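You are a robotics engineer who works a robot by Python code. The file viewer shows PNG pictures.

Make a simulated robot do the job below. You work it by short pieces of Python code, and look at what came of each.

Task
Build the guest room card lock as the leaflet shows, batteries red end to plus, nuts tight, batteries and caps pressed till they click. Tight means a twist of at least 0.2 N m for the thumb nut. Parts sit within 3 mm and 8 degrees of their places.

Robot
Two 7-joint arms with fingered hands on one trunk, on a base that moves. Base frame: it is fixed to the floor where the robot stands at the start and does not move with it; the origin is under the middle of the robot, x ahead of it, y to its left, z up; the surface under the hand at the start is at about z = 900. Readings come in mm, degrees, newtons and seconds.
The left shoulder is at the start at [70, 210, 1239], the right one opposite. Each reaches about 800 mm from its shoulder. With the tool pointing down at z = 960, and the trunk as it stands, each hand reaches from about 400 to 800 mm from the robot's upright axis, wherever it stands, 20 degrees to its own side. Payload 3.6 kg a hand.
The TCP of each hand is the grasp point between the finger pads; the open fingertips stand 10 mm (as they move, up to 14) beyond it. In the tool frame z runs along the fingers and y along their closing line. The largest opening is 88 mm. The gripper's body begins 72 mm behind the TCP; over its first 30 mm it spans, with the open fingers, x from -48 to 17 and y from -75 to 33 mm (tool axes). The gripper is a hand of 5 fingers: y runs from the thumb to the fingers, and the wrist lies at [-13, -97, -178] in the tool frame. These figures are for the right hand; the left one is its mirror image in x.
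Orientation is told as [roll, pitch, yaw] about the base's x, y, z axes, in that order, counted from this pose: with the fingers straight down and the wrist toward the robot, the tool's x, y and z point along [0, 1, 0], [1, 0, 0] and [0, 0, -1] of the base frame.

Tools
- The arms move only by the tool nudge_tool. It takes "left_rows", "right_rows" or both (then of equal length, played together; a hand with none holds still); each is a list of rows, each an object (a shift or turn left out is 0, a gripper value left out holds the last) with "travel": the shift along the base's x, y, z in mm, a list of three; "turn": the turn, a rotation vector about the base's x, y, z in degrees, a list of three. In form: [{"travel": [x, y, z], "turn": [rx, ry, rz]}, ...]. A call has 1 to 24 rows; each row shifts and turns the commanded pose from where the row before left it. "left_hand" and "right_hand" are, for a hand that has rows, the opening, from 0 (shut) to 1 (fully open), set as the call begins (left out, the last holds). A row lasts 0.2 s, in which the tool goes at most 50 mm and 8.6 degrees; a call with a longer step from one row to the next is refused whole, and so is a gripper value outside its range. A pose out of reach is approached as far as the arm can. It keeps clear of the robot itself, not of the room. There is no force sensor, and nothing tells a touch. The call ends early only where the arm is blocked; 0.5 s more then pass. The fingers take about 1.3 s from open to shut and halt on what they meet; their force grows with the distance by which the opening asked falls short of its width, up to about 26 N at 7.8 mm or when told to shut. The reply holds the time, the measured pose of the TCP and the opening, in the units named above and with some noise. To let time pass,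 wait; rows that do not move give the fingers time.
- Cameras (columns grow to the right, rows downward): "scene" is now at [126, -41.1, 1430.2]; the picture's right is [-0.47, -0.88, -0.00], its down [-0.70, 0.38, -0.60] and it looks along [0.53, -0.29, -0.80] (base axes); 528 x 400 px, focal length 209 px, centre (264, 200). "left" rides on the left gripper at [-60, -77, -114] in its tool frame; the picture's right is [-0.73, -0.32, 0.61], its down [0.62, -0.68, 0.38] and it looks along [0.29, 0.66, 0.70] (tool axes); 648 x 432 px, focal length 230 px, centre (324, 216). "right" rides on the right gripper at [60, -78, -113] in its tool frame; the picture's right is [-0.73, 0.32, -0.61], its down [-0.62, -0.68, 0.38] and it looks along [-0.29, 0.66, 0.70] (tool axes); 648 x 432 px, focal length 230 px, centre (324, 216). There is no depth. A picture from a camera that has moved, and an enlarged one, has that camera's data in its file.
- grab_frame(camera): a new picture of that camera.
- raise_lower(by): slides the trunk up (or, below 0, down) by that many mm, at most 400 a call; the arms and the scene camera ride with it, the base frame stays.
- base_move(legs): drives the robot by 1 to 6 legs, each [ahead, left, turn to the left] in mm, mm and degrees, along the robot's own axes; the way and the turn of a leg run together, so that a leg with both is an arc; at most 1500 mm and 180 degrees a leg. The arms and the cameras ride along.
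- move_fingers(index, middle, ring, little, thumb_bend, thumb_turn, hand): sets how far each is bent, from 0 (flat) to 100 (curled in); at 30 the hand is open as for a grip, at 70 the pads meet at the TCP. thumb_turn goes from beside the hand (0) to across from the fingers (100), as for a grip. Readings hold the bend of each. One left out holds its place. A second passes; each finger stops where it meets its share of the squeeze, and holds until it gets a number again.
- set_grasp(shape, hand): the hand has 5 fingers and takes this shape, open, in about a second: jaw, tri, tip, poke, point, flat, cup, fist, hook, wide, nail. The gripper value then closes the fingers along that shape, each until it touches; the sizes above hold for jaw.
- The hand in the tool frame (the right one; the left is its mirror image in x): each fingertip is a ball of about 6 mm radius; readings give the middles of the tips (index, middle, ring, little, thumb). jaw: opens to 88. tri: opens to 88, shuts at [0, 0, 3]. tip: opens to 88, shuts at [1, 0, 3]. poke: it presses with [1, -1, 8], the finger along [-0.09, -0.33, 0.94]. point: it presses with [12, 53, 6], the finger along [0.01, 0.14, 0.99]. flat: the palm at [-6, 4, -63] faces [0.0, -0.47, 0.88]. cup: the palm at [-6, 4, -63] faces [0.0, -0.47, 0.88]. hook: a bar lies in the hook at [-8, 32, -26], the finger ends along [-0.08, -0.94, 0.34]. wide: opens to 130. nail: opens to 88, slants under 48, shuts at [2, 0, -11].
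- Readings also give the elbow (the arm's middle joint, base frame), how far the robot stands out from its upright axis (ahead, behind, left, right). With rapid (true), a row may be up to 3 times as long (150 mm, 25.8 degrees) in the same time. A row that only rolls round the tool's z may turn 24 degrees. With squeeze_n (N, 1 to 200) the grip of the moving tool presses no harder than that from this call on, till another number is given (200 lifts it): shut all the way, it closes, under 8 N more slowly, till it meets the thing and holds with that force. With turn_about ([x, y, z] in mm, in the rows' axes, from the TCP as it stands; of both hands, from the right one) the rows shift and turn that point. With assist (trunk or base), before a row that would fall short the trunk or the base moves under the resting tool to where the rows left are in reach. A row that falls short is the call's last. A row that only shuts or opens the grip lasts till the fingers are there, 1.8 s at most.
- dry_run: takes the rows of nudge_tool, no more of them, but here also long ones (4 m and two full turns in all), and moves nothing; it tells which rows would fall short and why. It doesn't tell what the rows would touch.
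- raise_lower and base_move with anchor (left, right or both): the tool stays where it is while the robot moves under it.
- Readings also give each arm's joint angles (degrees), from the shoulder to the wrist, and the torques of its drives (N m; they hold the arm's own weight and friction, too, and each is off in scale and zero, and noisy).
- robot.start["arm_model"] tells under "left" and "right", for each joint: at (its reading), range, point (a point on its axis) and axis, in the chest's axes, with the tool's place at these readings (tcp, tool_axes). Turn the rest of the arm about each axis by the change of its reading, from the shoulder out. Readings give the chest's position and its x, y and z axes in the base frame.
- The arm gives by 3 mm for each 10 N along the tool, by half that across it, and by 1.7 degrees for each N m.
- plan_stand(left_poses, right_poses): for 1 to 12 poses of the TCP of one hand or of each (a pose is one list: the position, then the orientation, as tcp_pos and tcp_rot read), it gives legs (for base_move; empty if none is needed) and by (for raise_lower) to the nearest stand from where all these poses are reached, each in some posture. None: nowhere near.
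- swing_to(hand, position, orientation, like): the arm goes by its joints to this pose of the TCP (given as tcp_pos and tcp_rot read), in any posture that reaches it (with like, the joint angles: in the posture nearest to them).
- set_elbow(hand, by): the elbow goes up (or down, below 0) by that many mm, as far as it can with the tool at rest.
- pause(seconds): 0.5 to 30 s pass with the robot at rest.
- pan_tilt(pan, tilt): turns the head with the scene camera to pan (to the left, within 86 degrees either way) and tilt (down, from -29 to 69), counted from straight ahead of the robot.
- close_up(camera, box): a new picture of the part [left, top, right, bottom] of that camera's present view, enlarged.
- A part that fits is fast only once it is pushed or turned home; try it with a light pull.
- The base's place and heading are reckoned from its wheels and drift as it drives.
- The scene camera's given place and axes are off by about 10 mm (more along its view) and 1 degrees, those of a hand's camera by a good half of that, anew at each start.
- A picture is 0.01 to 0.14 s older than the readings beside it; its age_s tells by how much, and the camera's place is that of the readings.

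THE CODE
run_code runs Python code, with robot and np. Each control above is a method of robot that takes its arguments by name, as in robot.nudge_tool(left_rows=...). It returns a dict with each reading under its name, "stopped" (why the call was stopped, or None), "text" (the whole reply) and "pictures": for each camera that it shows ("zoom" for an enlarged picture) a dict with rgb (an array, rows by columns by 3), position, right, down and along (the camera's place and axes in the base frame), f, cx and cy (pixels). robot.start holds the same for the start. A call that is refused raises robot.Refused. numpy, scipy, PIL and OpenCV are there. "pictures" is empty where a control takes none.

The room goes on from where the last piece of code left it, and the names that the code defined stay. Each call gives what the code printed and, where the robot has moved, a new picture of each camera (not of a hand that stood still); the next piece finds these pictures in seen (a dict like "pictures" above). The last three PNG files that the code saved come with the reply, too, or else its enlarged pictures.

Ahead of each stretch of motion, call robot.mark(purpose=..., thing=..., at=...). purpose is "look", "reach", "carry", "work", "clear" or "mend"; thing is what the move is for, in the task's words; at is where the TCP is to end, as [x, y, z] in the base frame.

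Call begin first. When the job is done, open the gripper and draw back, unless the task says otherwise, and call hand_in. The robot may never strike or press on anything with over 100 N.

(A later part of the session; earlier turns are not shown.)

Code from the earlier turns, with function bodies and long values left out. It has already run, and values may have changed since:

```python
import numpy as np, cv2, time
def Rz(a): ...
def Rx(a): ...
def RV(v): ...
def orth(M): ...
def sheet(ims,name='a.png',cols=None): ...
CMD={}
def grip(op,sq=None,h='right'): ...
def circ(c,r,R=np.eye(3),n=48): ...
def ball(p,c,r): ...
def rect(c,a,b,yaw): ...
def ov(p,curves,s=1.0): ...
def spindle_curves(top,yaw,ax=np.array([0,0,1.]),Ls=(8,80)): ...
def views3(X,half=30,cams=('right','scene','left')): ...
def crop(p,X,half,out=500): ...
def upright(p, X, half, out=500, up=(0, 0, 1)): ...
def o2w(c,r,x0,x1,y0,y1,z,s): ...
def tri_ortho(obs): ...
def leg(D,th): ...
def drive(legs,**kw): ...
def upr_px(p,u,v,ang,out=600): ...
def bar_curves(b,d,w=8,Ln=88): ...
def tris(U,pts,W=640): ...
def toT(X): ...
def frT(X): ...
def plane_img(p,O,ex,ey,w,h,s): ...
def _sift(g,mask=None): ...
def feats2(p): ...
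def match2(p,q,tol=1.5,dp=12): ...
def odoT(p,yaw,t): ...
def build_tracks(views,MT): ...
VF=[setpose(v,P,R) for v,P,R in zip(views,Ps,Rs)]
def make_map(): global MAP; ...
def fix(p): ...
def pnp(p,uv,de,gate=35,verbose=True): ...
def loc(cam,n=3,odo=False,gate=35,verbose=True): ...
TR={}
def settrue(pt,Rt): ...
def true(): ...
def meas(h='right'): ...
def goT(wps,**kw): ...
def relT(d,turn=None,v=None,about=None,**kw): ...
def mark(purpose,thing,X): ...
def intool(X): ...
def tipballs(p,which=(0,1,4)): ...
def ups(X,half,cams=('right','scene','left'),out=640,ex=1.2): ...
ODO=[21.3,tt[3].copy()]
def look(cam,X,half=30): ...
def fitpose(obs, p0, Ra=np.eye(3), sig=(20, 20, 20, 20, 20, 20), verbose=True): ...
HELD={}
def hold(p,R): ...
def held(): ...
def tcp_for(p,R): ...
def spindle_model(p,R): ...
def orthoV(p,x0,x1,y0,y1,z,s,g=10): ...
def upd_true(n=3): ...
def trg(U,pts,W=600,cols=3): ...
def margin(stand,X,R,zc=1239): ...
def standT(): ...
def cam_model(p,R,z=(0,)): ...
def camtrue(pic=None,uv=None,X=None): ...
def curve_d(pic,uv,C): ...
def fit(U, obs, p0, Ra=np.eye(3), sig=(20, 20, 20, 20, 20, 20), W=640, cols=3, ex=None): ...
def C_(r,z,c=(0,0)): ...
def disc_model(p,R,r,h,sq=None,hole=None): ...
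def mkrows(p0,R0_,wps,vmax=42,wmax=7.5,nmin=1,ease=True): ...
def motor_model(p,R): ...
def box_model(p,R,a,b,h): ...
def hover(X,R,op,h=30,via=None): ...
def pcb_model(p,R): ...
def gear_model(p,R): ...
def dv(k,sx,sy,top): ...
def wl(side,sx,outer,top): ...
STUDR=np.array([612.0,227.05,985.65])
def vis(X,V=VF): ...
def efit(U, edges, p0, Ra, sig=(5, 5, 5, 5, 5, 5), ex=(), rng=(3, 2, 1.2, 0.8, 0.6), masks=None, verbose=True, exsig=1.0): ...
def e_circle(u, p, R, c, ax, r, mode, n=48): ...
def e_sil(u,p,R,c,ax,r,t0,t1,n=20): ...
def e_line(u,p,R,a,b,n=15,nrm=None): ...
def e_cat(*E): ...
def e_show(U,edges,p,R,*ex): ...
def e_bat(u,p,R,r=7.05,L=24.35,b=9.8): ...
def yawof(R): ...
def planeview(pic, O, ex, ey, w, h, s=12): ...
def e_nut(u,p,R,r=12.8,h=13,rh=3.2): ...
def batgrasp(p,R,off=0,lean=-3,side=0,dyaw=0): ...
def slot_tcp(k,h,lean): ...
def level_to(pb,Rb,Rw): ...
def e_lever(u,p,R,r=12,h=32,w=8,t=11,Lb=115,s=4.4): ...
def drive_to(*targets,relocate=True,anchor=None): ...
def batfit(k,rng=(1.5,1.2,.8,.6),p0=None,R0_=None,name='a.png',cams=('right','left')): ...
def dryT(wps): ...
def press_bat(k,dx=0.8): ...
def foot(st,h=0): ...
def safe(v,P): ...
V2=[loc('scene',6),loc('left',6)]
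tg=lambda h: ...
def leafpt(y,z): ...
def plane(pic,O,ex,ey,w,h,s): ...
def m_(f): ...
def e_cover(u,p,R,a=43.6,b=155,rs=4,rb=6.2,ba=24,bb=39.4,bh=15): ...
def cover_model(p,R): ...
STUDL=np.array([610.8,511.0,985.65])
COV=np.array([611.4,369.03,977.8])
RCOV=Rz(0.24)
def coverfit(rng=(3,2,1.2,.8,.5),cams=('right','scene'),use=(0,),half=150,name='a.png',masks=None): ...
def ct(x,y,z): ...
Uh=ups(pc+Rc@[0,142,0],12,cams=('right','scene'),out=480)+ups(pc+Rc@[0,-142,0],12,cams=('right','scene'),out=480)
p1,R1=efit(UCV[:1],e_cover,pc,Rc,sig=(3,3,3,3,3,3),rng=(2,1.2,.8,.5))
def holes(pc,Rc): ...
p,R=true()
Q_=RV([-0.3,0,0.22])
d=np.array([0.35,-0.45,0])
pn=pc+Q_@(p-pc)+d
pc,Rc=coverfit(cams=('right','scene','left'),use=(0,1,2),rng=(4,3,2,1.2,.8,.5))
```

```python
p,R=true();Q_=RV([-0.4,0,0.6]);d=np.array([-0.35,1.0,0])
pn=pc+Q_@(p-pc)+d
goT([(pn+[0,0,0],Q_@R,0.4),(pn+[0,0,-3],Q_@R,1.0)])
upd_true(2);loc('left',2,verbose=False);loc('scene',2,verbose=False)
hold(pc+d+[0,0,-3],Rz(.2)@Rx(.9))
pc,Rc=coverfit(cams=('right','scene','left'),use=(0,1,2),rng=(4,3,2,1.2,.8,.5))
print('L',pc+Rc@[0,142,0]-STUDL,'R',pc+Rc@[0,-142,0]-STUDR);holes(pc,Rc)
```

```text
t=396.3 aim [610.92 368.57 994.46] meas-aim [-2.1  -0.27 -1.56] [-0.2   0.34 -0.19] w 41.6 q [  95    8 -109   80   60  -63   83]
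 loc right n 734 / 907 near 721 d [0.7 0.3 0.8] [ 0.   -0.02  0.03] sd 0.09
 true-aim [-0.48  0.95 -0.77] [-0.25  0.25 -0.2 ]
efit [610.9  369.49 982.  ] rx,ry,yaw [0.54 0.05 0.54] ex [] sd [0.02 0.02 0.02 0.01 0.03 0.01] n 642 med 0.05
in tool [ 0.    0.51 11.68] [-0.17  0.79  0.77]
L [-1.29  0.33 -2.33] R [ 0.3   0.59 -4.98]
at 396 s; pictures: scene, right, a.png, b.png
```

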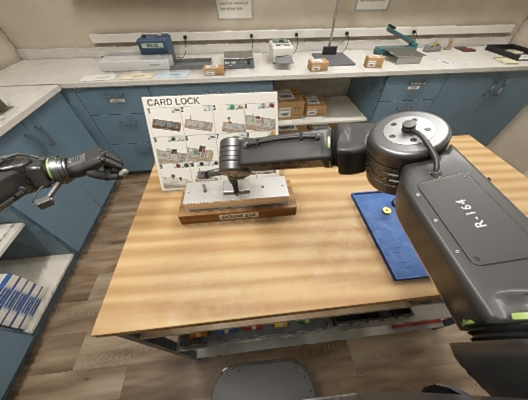

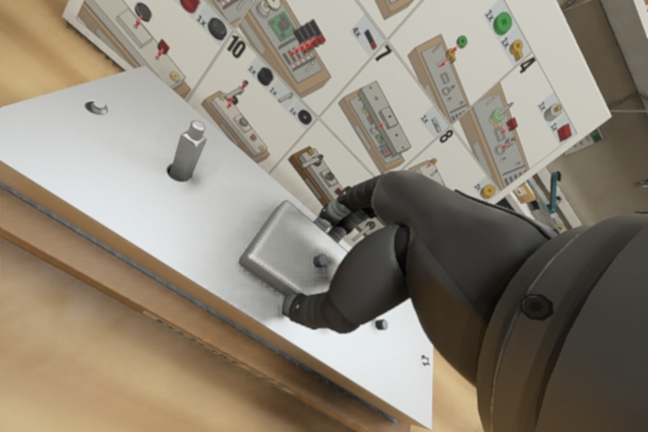

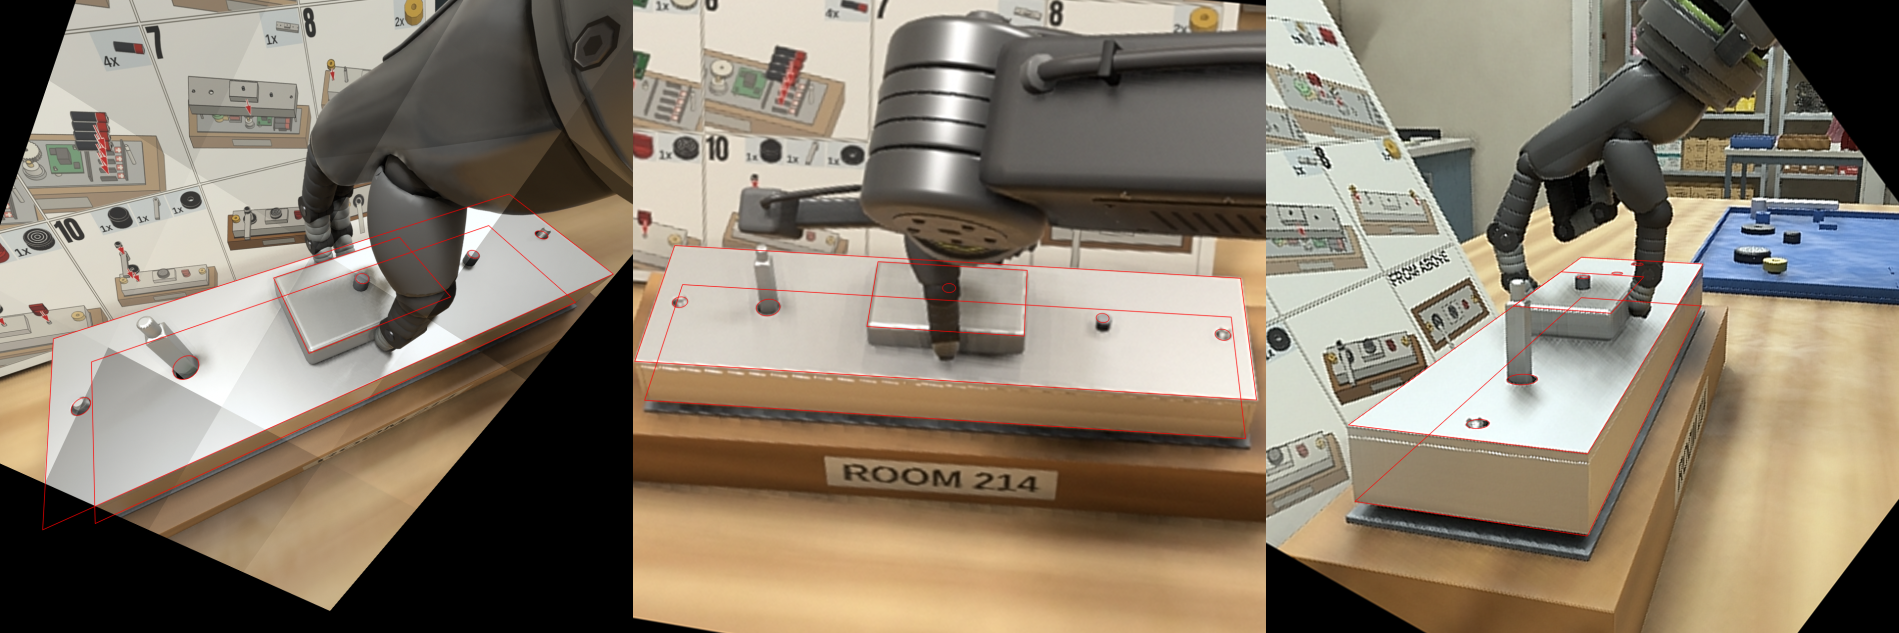

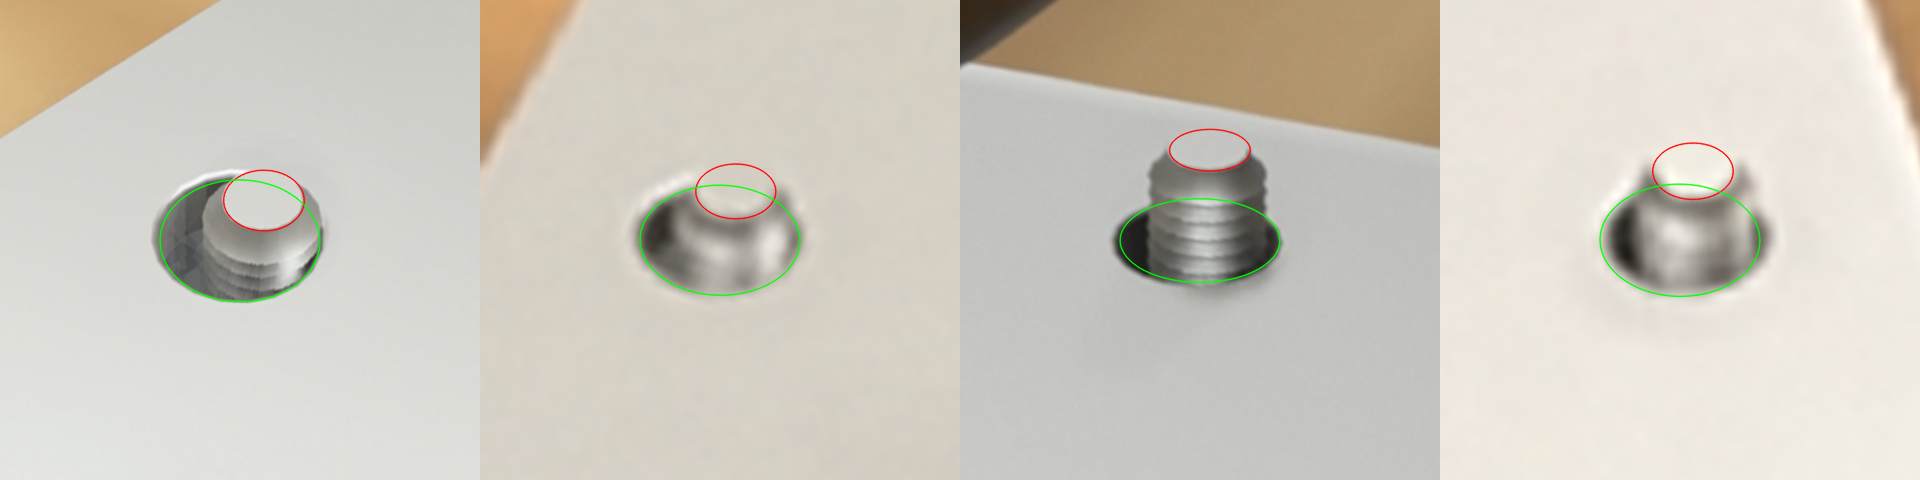

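```python
mark('carry','cover',COV+[0,0,11])
p,R=true();Q_=RV([-0.3,0,-0.25]);d=np.array([0.45,-0.3,0])
pn=pc+Q_@(p-pc)+d
goT([(pn+[0,0,-4.8],Q_@R,1.0)])
upd_true(2);loc('left',2,verbose=False);loc('scene',2,verbose=False)
hold(np.array([611.3,369.1,977.8]),RCOV)
pc,Rc=coverfit(cams=('right','scene','left'),use=(0,1,2),rng=(3,2,1.2,.8,.5))
print('L',pc+Rc@[0,142,0]-STUDL,'R',pc+Rc@[0,-142,0]-STUDR);holes(pc,Rc)
```

```text
t=397.7 aim [610.89 369.29 988.89] meas-aim [-0.01 -1.42  0.11] [ 0.45 -0.01  0.25] w 41.6 q [  95    9 -109   80   59  -63   83]
 loc right n 740 / 912 near 726 d [ 1.13 -0.23  0.65] [ 0.02 -0.01  0.05] sd 0.09
 true-aim [-0.04 -1.22  1.26] [ 0.32 -0.02  0.26]
efit [611.01 368.63 978.56] rx,ry,yaw [-0.2  -0.6   0.48] ex [] sd [0.02 0.02 0.03 0.01 0.03 0.01] n 631 med 0.07
in tool [ 0.6   0.23 11.5 ] [-0.79  0.03  0.85]
L [-1.23 -1.09 -7.55] R [ 0.45  0.3  -6.62]
at 398 s; pictures: scene, right, a.png, b.png
```

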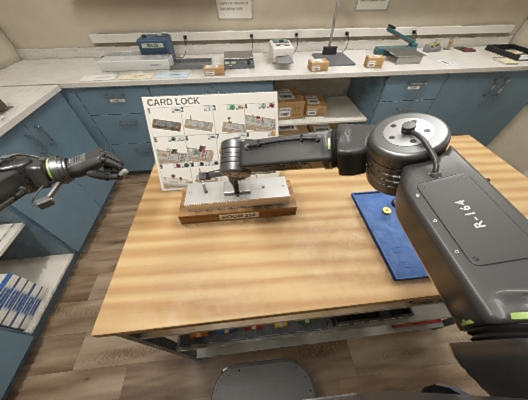

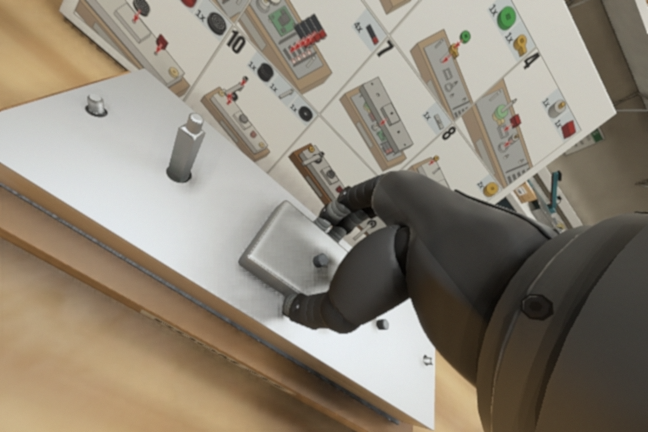

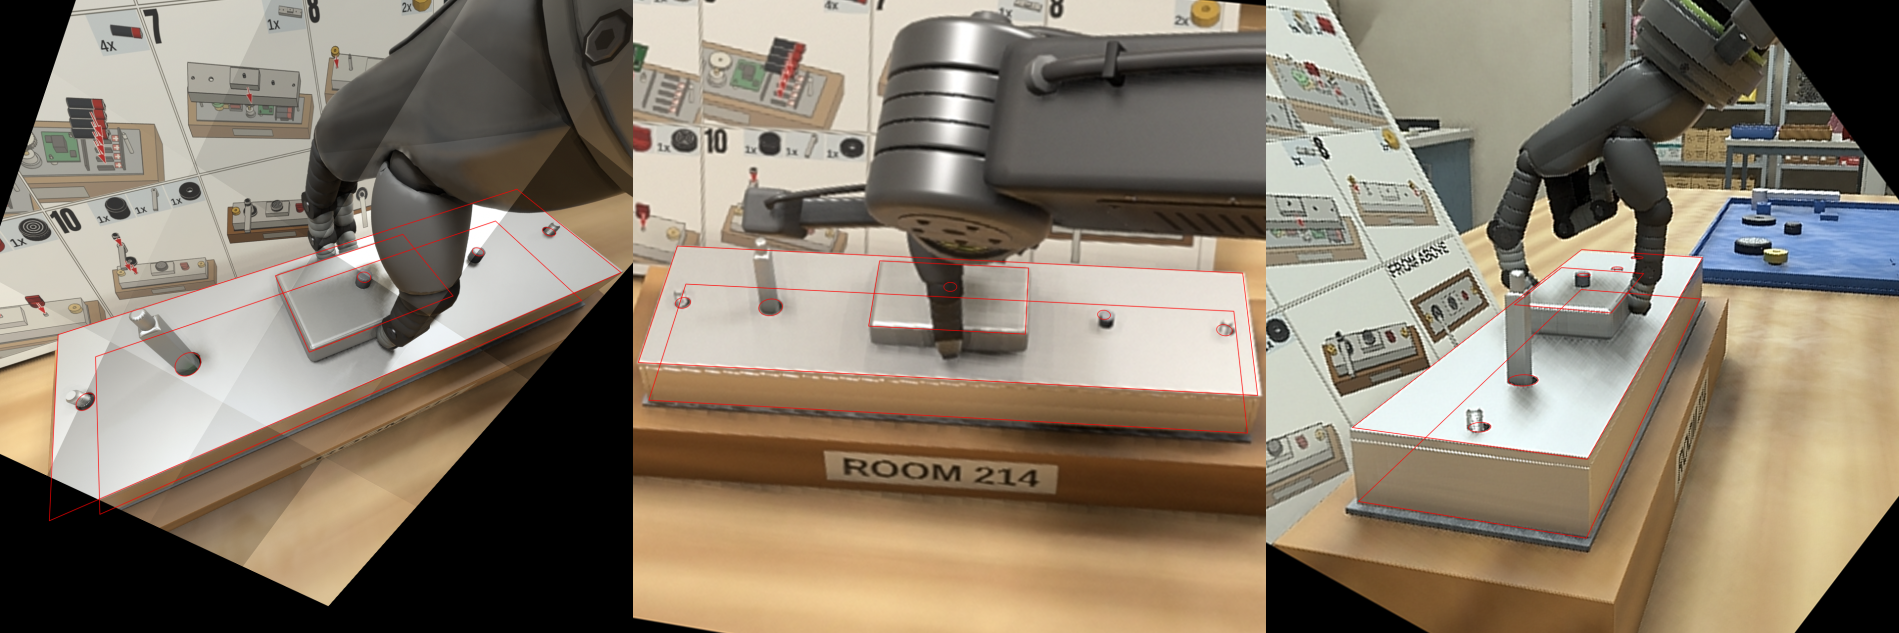

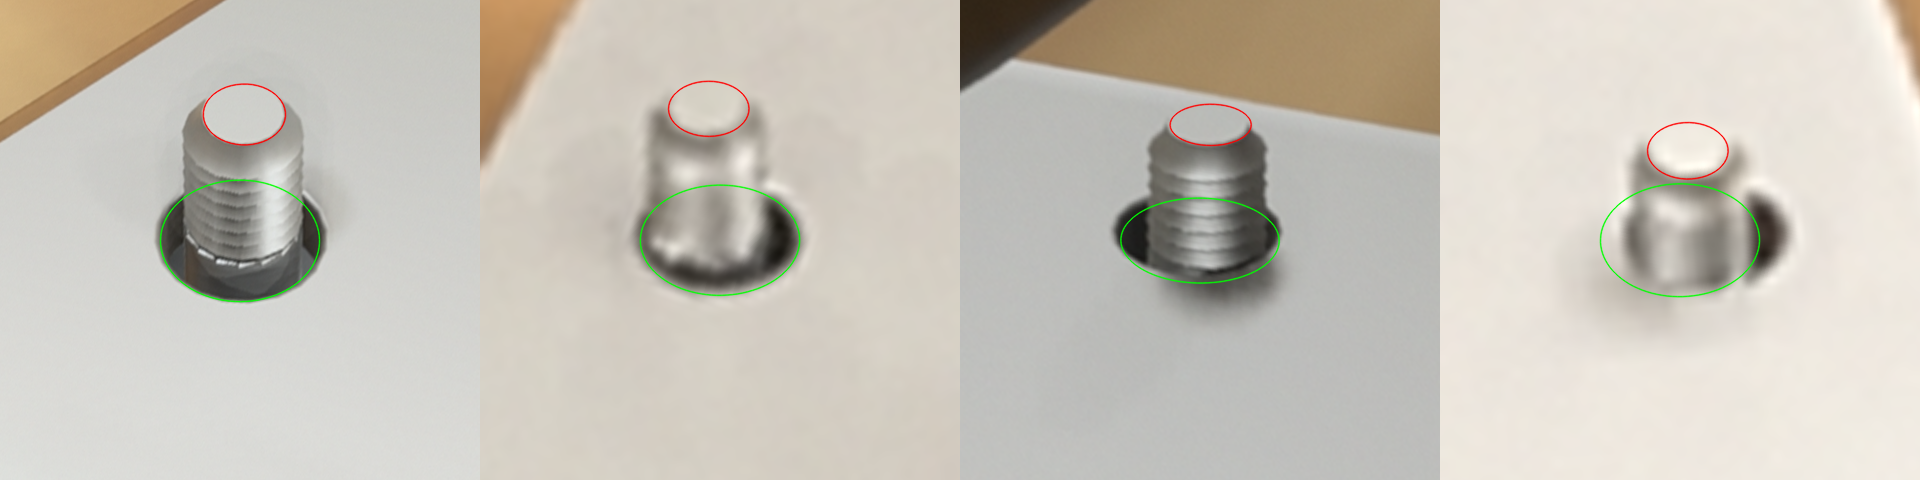

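```python
print(np.linalg.svd(CMD['right'][1])[1],np.linalg.svd(true()[1])[1])
code5='''
def true():
    CMD['right']=(CMD['right'][0],orth(CMD['right'][1]));TR['cR']=orth(TR['cR']);TR['R']=orth(TR['R'])
    p,R=CMD['right'];Q=Rz(ODO[0])
    return TR['p']+Q@(p-TR['cp']),orth(Q@R@TR['cR'].T@Q.T@TR['R'])
def hold(p,R):
    pt,Rt=true();HELD['p']=Rt.T@(p-pt);HELD['R']=orth(Rt.T@R)
'''
exec(code5);open('lib0.py','a').write(code5)
relT([0.2,0.5,-0.9],v=0.6)
p,R=true();mark('clear','cover',p+[0,-40,55])
grip(0.66)
goT([(p+[0,0,12],R,6),(p+[0,-5,32],R,12),(p+[-5,-50,58],R,25)])
upd_true(3);loc('left',2,verbose=False);loc('scene',3,verbose=False)
hold(np.array([611.2,368.6,977.8]),RCOV)
pc,Rc=coverfit(cams=('right','scene','left'),use=(0,1,2),rng=(3,2,1.2,.8,.5))
print('L',pc+Rc@[0,142,0]-STUDL,'R',pc+Rc@[0,-142,0]-STUDR);holes(pc,Rc)
```

```text
[1. 1. 1.] [1.   1.   0.99]
t=398.2 aim [611.05 368.56 989.25] meas-aim [-0.72 -1.22 -0.95] [ 0.03 -0.09 -0.01] w 41.6 q [  94    9 -109   80   59  -63   83]
grip w 59.9 tips [[7.3, 36.0, 2.9], [-6.5, 34.7, 4.0], [-21.2, -5.7, -49.3], [-30.9, -7.1, -53.2], [-0.4, -36.7, 3.0]] err [-1.67 -0.11 -1.86]
t=401.6 aim [ 606.05  318.56 1047.25] meas-aim [ 1.27 -1.05 -0.05] [0.03 0.11 0.09] w 59.6 q [ 102   18 -108   89   64  -65   79]
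 loc right n 823 / 1122 near 673 d [-1.15  0.21  0.26] [-0.   -0.02  0.02] sd 0.05
 true-aim [ 0.77  0.52 -0.28] [-0.   -0.01  0.07]
efit [611.34 368.01 977.64] rx,ry,yaw [-0.02 -0.45  0.65] ex [] sd [0.02 0.02 0.03 0.01 0.03 0.01] n 612 med 0.05
in tool [49.08  5.94 69.1 ] [-0.63  0.21  0.75]
L [-1.08 -1.   -8.05] R [ 0.96 -1.03 -7.96]
at 402 s; pictures: scene, right, a.png, b.png
```

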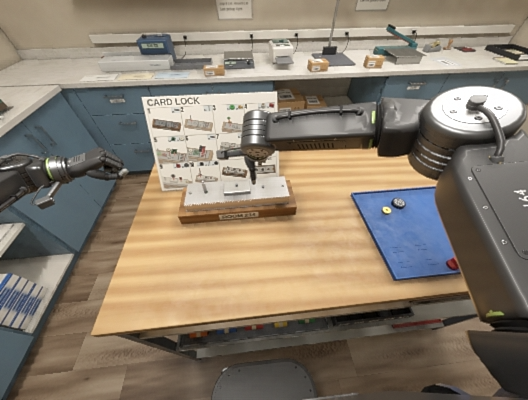

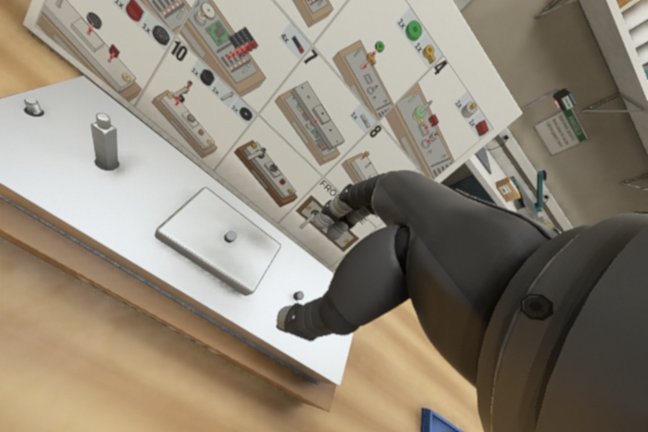

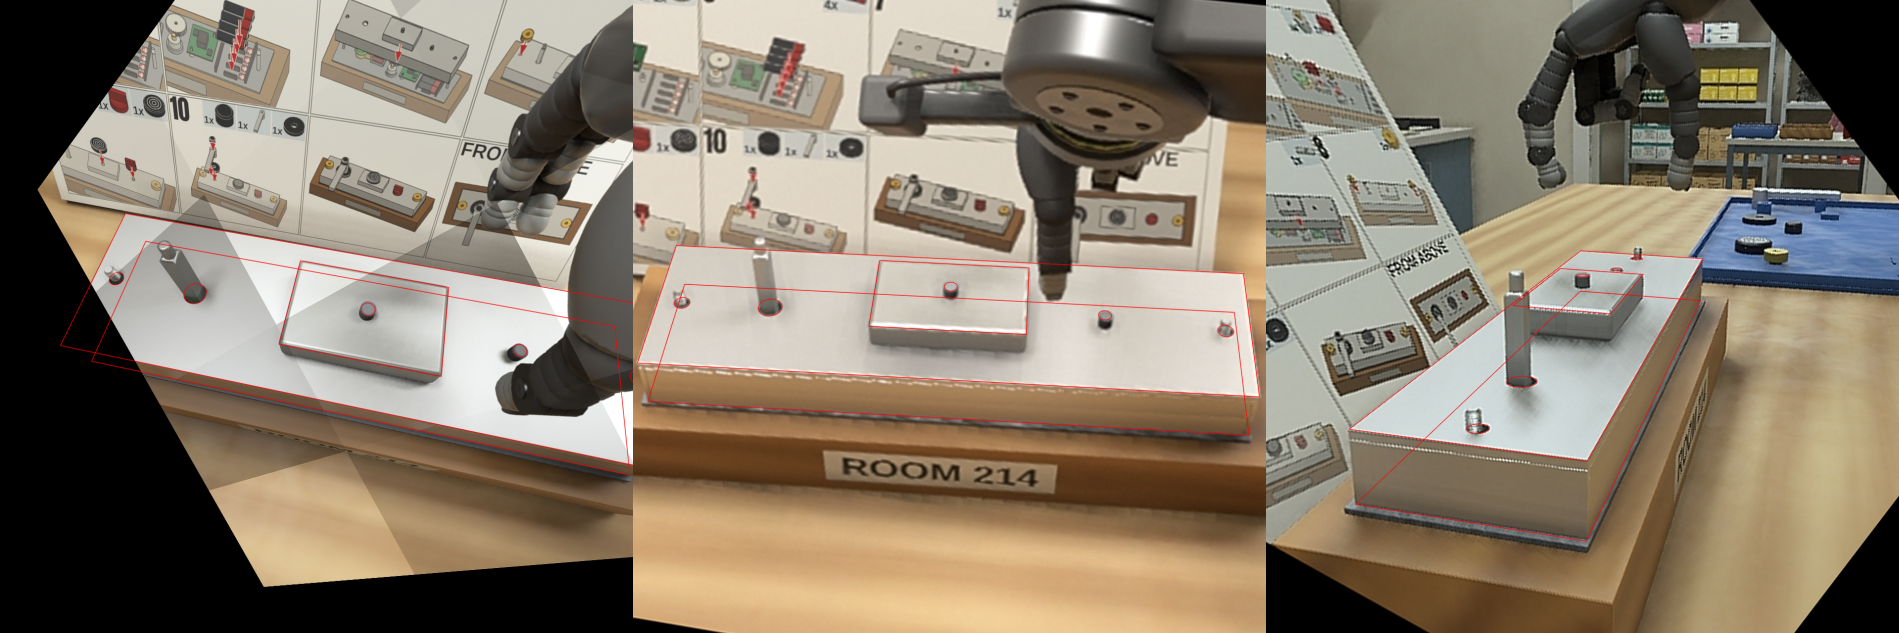

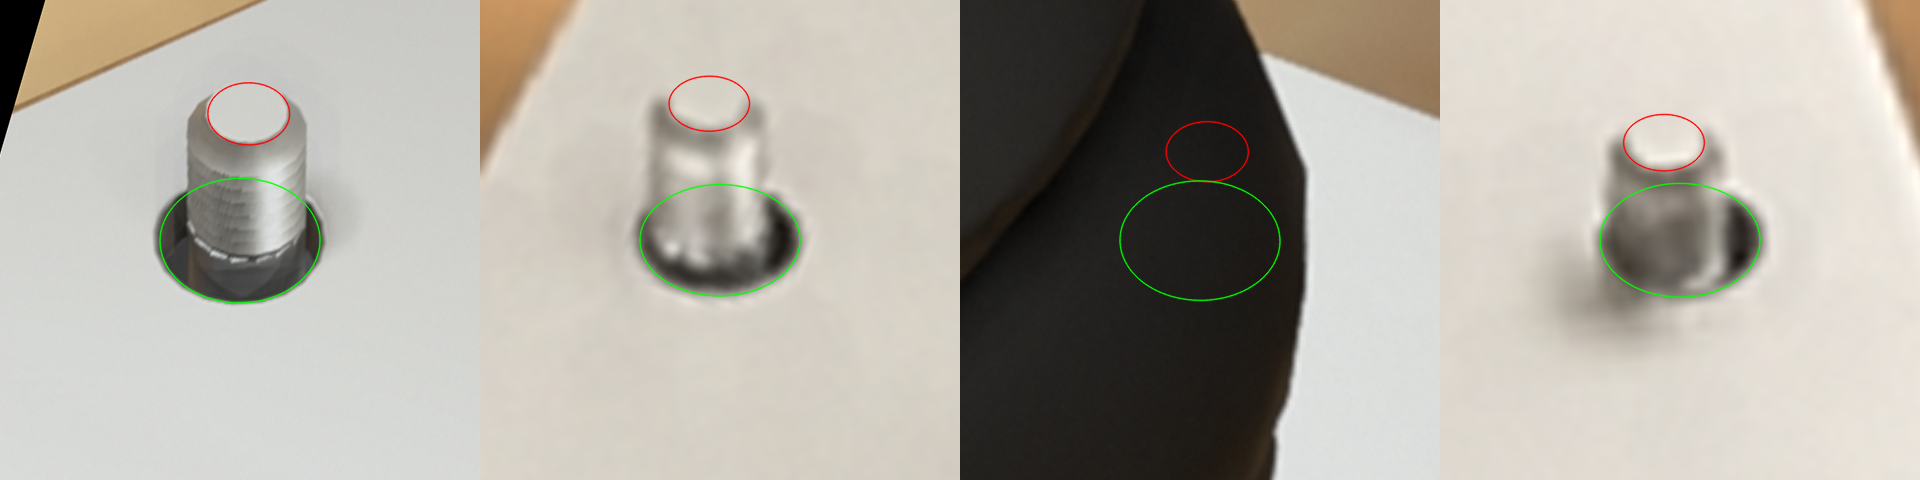

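```python
COVF=(pc.copy(),Rc.copy())
PARTS={'nut2':[341,-312,916],'nut1':[529,-94,916],'knob':[340,-194,920],'reader':[555,-158,916],'cap':[515,-283,914],'rose':[560,-345,914]}
VA=VF+V2
ims=[]
for n,X in PARTS.items():
    vs=sorted(vis(X,VA),key=lambda t:-t[2]);print(n,[(a,b[0],float(c)) for a,b,c in vs[:8]])
    row=[upright(VA[i],X,30,320)['rgb'] for i,_,_ in vs[:6]];ims+=row
sheet(ims[:18],'a.png',6);sheet(ims[18:],'b.png',6)
```

```text
nut2 [(20, 'l', 3.75), (19, 's', 2.36), (2, 'r', 2.33), (5, 'r', 2.05), (10, 's', 1.46), (3, 's', 1.16), (9, 's', 1.16), (0, 's', 1.09)]
nut1 [(21, 'r', 5.95), (20, 'l', 4.35), (12, 'r', 4.28), (22, 'r', 4.04), (6, 'l', 2.61), (1, 'l', 2.43), (7, 'r', 2.27), (4, 'l', 2.01)]
knob [(19, 's', 2.41), (2, 'r', 2.39), (5, 'r', 2.3), (10, 's', 1.32), (3, 's', 1.18), (9, 's', 1.18), (0, 's', 1.12), (18, 'l', 1.05)]
reader [(21, 'r', 4.8), (22, 'r', 4.73), (20, 'l', 3.6), (7, 'r', 2.18), (6, 'l', 2.09), (4, 'l', 2.03), (19, 's', 1.89), (11, 'l', 1.63)]
cap [(22, 'r', 7.17), (8, 'r', 3.88), (20, 'l', 3.03), (4, 'l', 2.47), (7, 'r', 2.46), (19, 's', 1.95), (11, 'l', 1.76), (15, 'l', 1.76)]
rose [(22, 'r', 9.48), (21, 'r', 3.66), (8, 'r', 3.07), (20, 'l', 2.59), (4, 'l', 2.38), (7, 'r', 2.24), (19, 's', 1.85), (11, 'l', 1.56)]
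at 402 s; pictures: a.png, b.png
```

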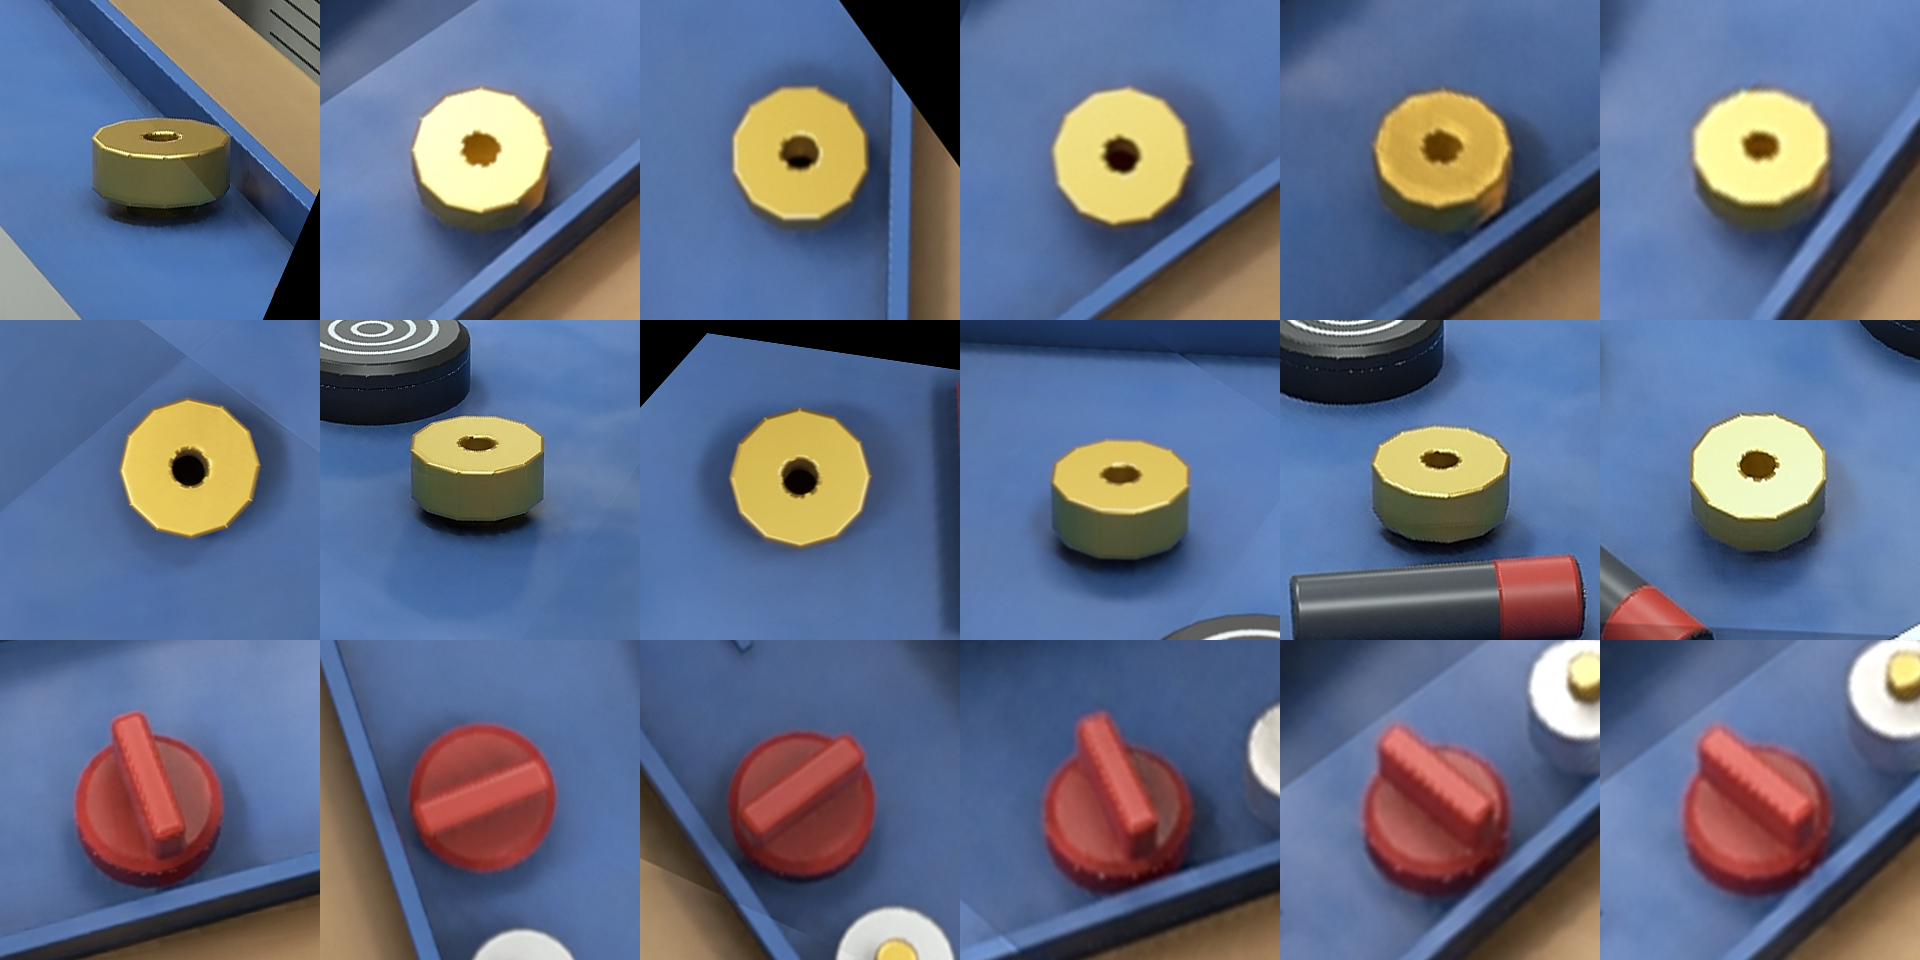

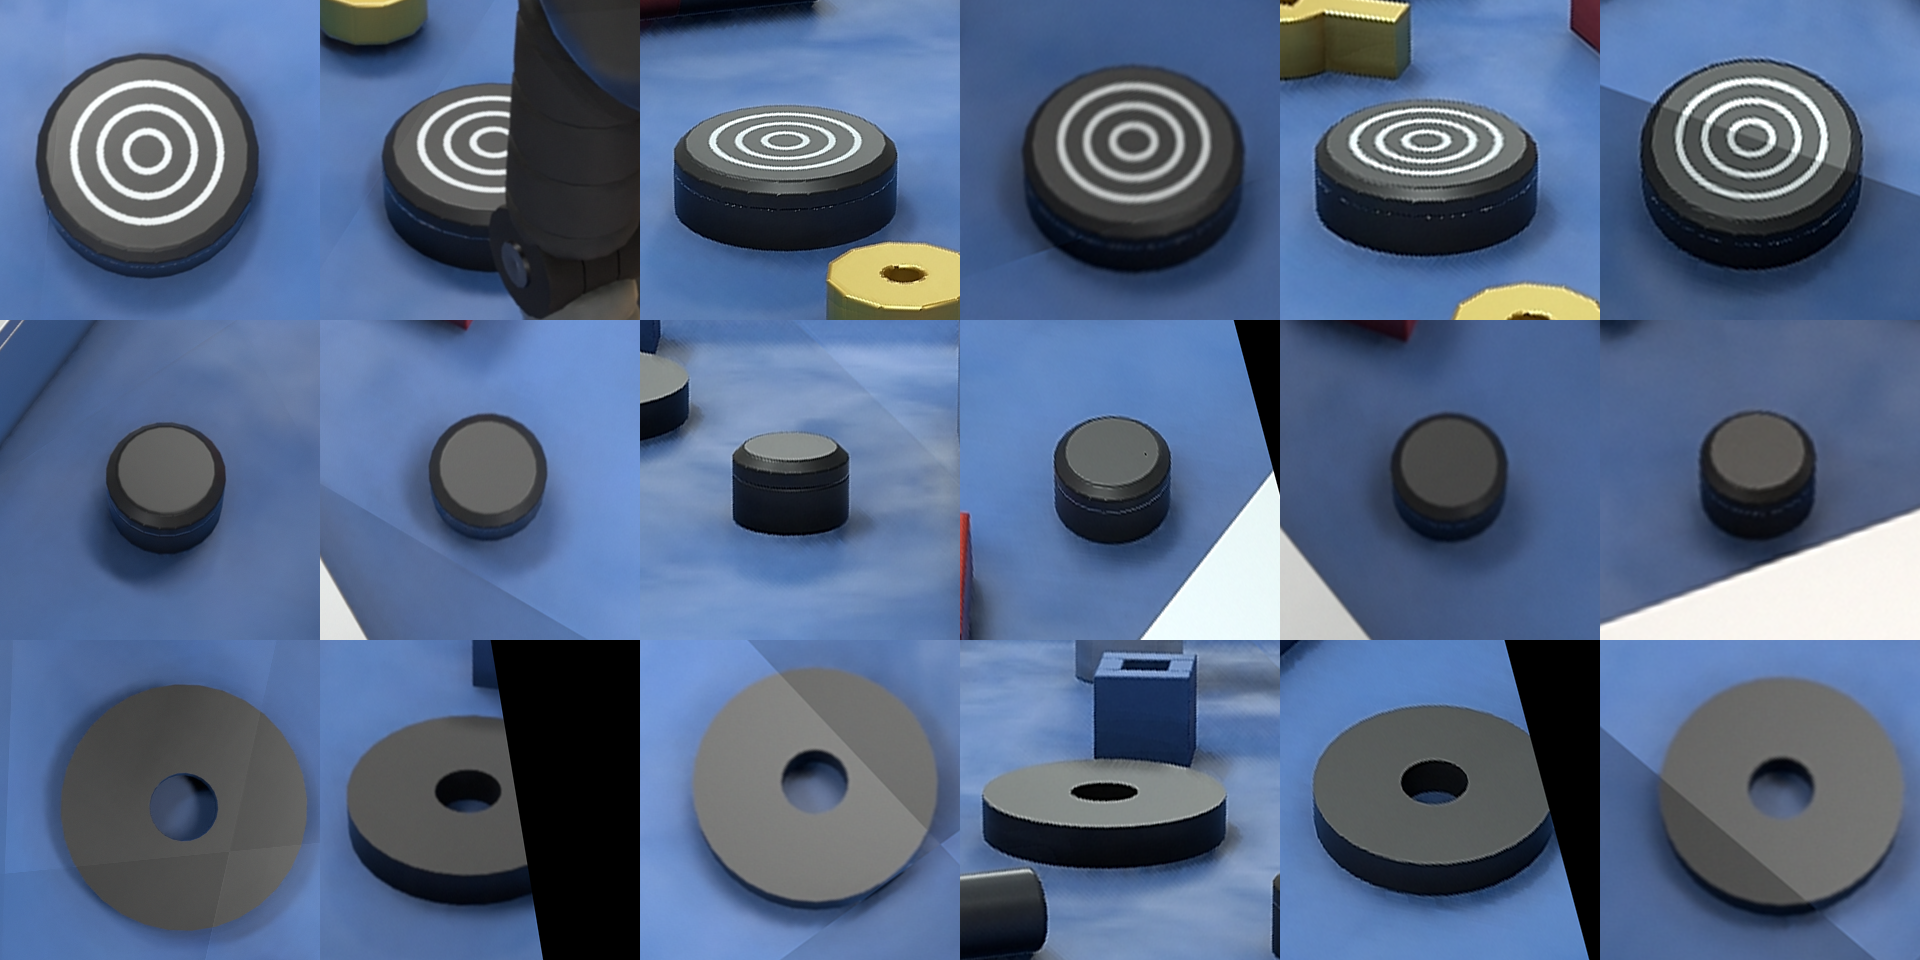

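```python
code6='''
ZZ=[0,0,1]
def e_nut(u,p,R,r=12.9,h=10.1,rh=3.35):
    # origin: centre of the top face
    E=[e_circle(u,p,R,[0,0,0],ZZ,rh,2,20)]
    for k in range(12):
        a,b=np.radians(30*k),np.radians(30*k+30);n=[np.cos((a+b)/2),np.sin((a+b)/2),0]
        A,B=np.array([r*np.cos(a),r*np.sin(a),0]),np.array([r*np.cos(b),r*np.sin(b),0])
        E+=[e_line(u,p,R,A+[0,0,-.15],B+[0,0,-.15],4),e_line(u,p,R,A+[0,0,-h],B+[0,0,-h],3,nrm=[n])]
    return e_cat(*E)
def e_cap(u,p,R,r=11,h=14,c=2):
    # origin: centre of the bottom face
    return e_cat(e_sil(u,p,R,[0,0,0],ZZ,r,1,h-c-1,8),e_circle(u,p,R,[0,0,0],ZZ,r,-1),e_circle(u,p,R,[0,0,h],ZZ,r-c,2))
def e_reader(u,p,R,r=20.7,h=14,r1=13.9,r2=9.1):
    return e_cat(e_sil(u,p,R,[0,0,0],ZZ,r,1,h-3,8),e_circle(u,p,R,[0,0,0],ZZ,r,-1,64),*[e_circle(u,p,R,[0,0,h],ZZ,q+s,2,32) for q in(r1,r2) for s in(-.55,.55)])
def e_rose(u,p,R,r=23,h=7,rh=6.2):
    return e_cat(e_sil(u,p,R,[0,0,0],ZZ,r,1,h-1,4),e_circle(u,p,R,[0,0,0],ZZ,r,-1,64),e_circle(u,p,R,[0,0,h],ZZ,r,1,64),e_circle(u,p,R,[0,0,h],ZZ,rh,2,32))
'''
exec(code6);open('lib0.py','a').write(code6)
FT={};ims=[]
def fitp(n,E,X,vs,ex,yaws=(0,),sig=(4,4,3,.01,.01,.01),rng=(3,2,1.2,.8,.5)):
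    U=[upright(VA[i],PARTS[n],30,480) for i in vs]
    for yw in yaws:
        print(n,end=' ');FT[n]=efit(U,E,np.array(X,float),Rz(yw),sig=sig,ex=ex,rng=rng,exsig=1.5)
    return U
U=fitp('nut2',e_nut,[341,-312,920.3],[19,2,5,10],(12.9,10.1,3.35),(0,15),sig=(4,4,1,.01,.01,15));ims+=e_show(U,e_nut,*FT['nut2'])
U=fitp('nut1',e_nut,[529,-94,920.3],[20,19,22,12],(12.9,10.1,3.35),(0,15),sig=(4,4,1,.01,.01,15));ims+=e_show(U,e_nut,*FT['nut1'])
sheet(ims,'a.png',4);ims=[]
U=fitp('cap',e_cap,[515,-284,907],[8,20,4,19,7,11],(11,14,2));ims+=e_show(U[:4],e_cap,*FT['cap'])
U=fitp('reader',e_reader,[554,-161,907],[20,7,6,4,19],(20.7,14,13.9,9.1));ims+=e_show(U[:4],e_reader,*FT['reader'])
U=fitp('rose',e_rose,[559,-349,907],[8,20,4,7,19],(23,7,6.2));ims+=e_show(U[:4],e_rose,*FT['rose'])
sheet(ims,'b.png',4)
```

```text
nut2 efit [ 341.05 -312.4   919.97] rx,ry,yaw [-0.   -0.   -9.66] ex [12.8   9.83  3.32] sd [0.03 0.04 0.11 0.01 0.01 0.56] n 341 med 0.07
nut2 efit [ 341.05 -312.38  919.97] rx,ry,yaw [-0.    0.   18.15] ex [12.78  9.78  3.34] sd [0.03 0.04 0.11 0.01 0.01 0.55] n 338 med 0.07
nut1 efit [528.84 -94.09 920.6 ] rx,ry,yaw [-0.    0.   -2.04] ex [12.8   7.08  3.27] sd [0.04 0.04 0.07 0.01 0.01 0.97] n 171 med 0.15
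nut1 efit [528.91 -94.1  920.77] rx,ry,yaw [ 0.   0.  14.3] ex [12.82  7.26  3.26] sd [0.04 0.04 0.07 0.01 0.01 0.93] n 173 med 0.13
cap efit [ 516.81 -283.17  906.99] rx,ry,yaw [-0. -0.  0.] ex [10.79 13.77  1.98] sd [0.02 0.02 0.05 0.01 0.01 0.01] n 459 med 0.07
reader efit [ 554.13 -161.21  903.44] rx,ry,yaw [-0. -0. -0.] ex [17.02 16.51 13.65  9.03] sd [0.03 0.03 0.07 0.01 0.01 0.01] n 707 med 0.22
rose efit [ 563.25 -348.12  907.02] rx,ry,yaw [-0. -0. -0.] ex [22.99  7.44  5.99] sd [0.02 0.02 0.05 0.01 0.01 0.01] n 620 med 0.07
at 402 s; pictures: a.png, b.png
```

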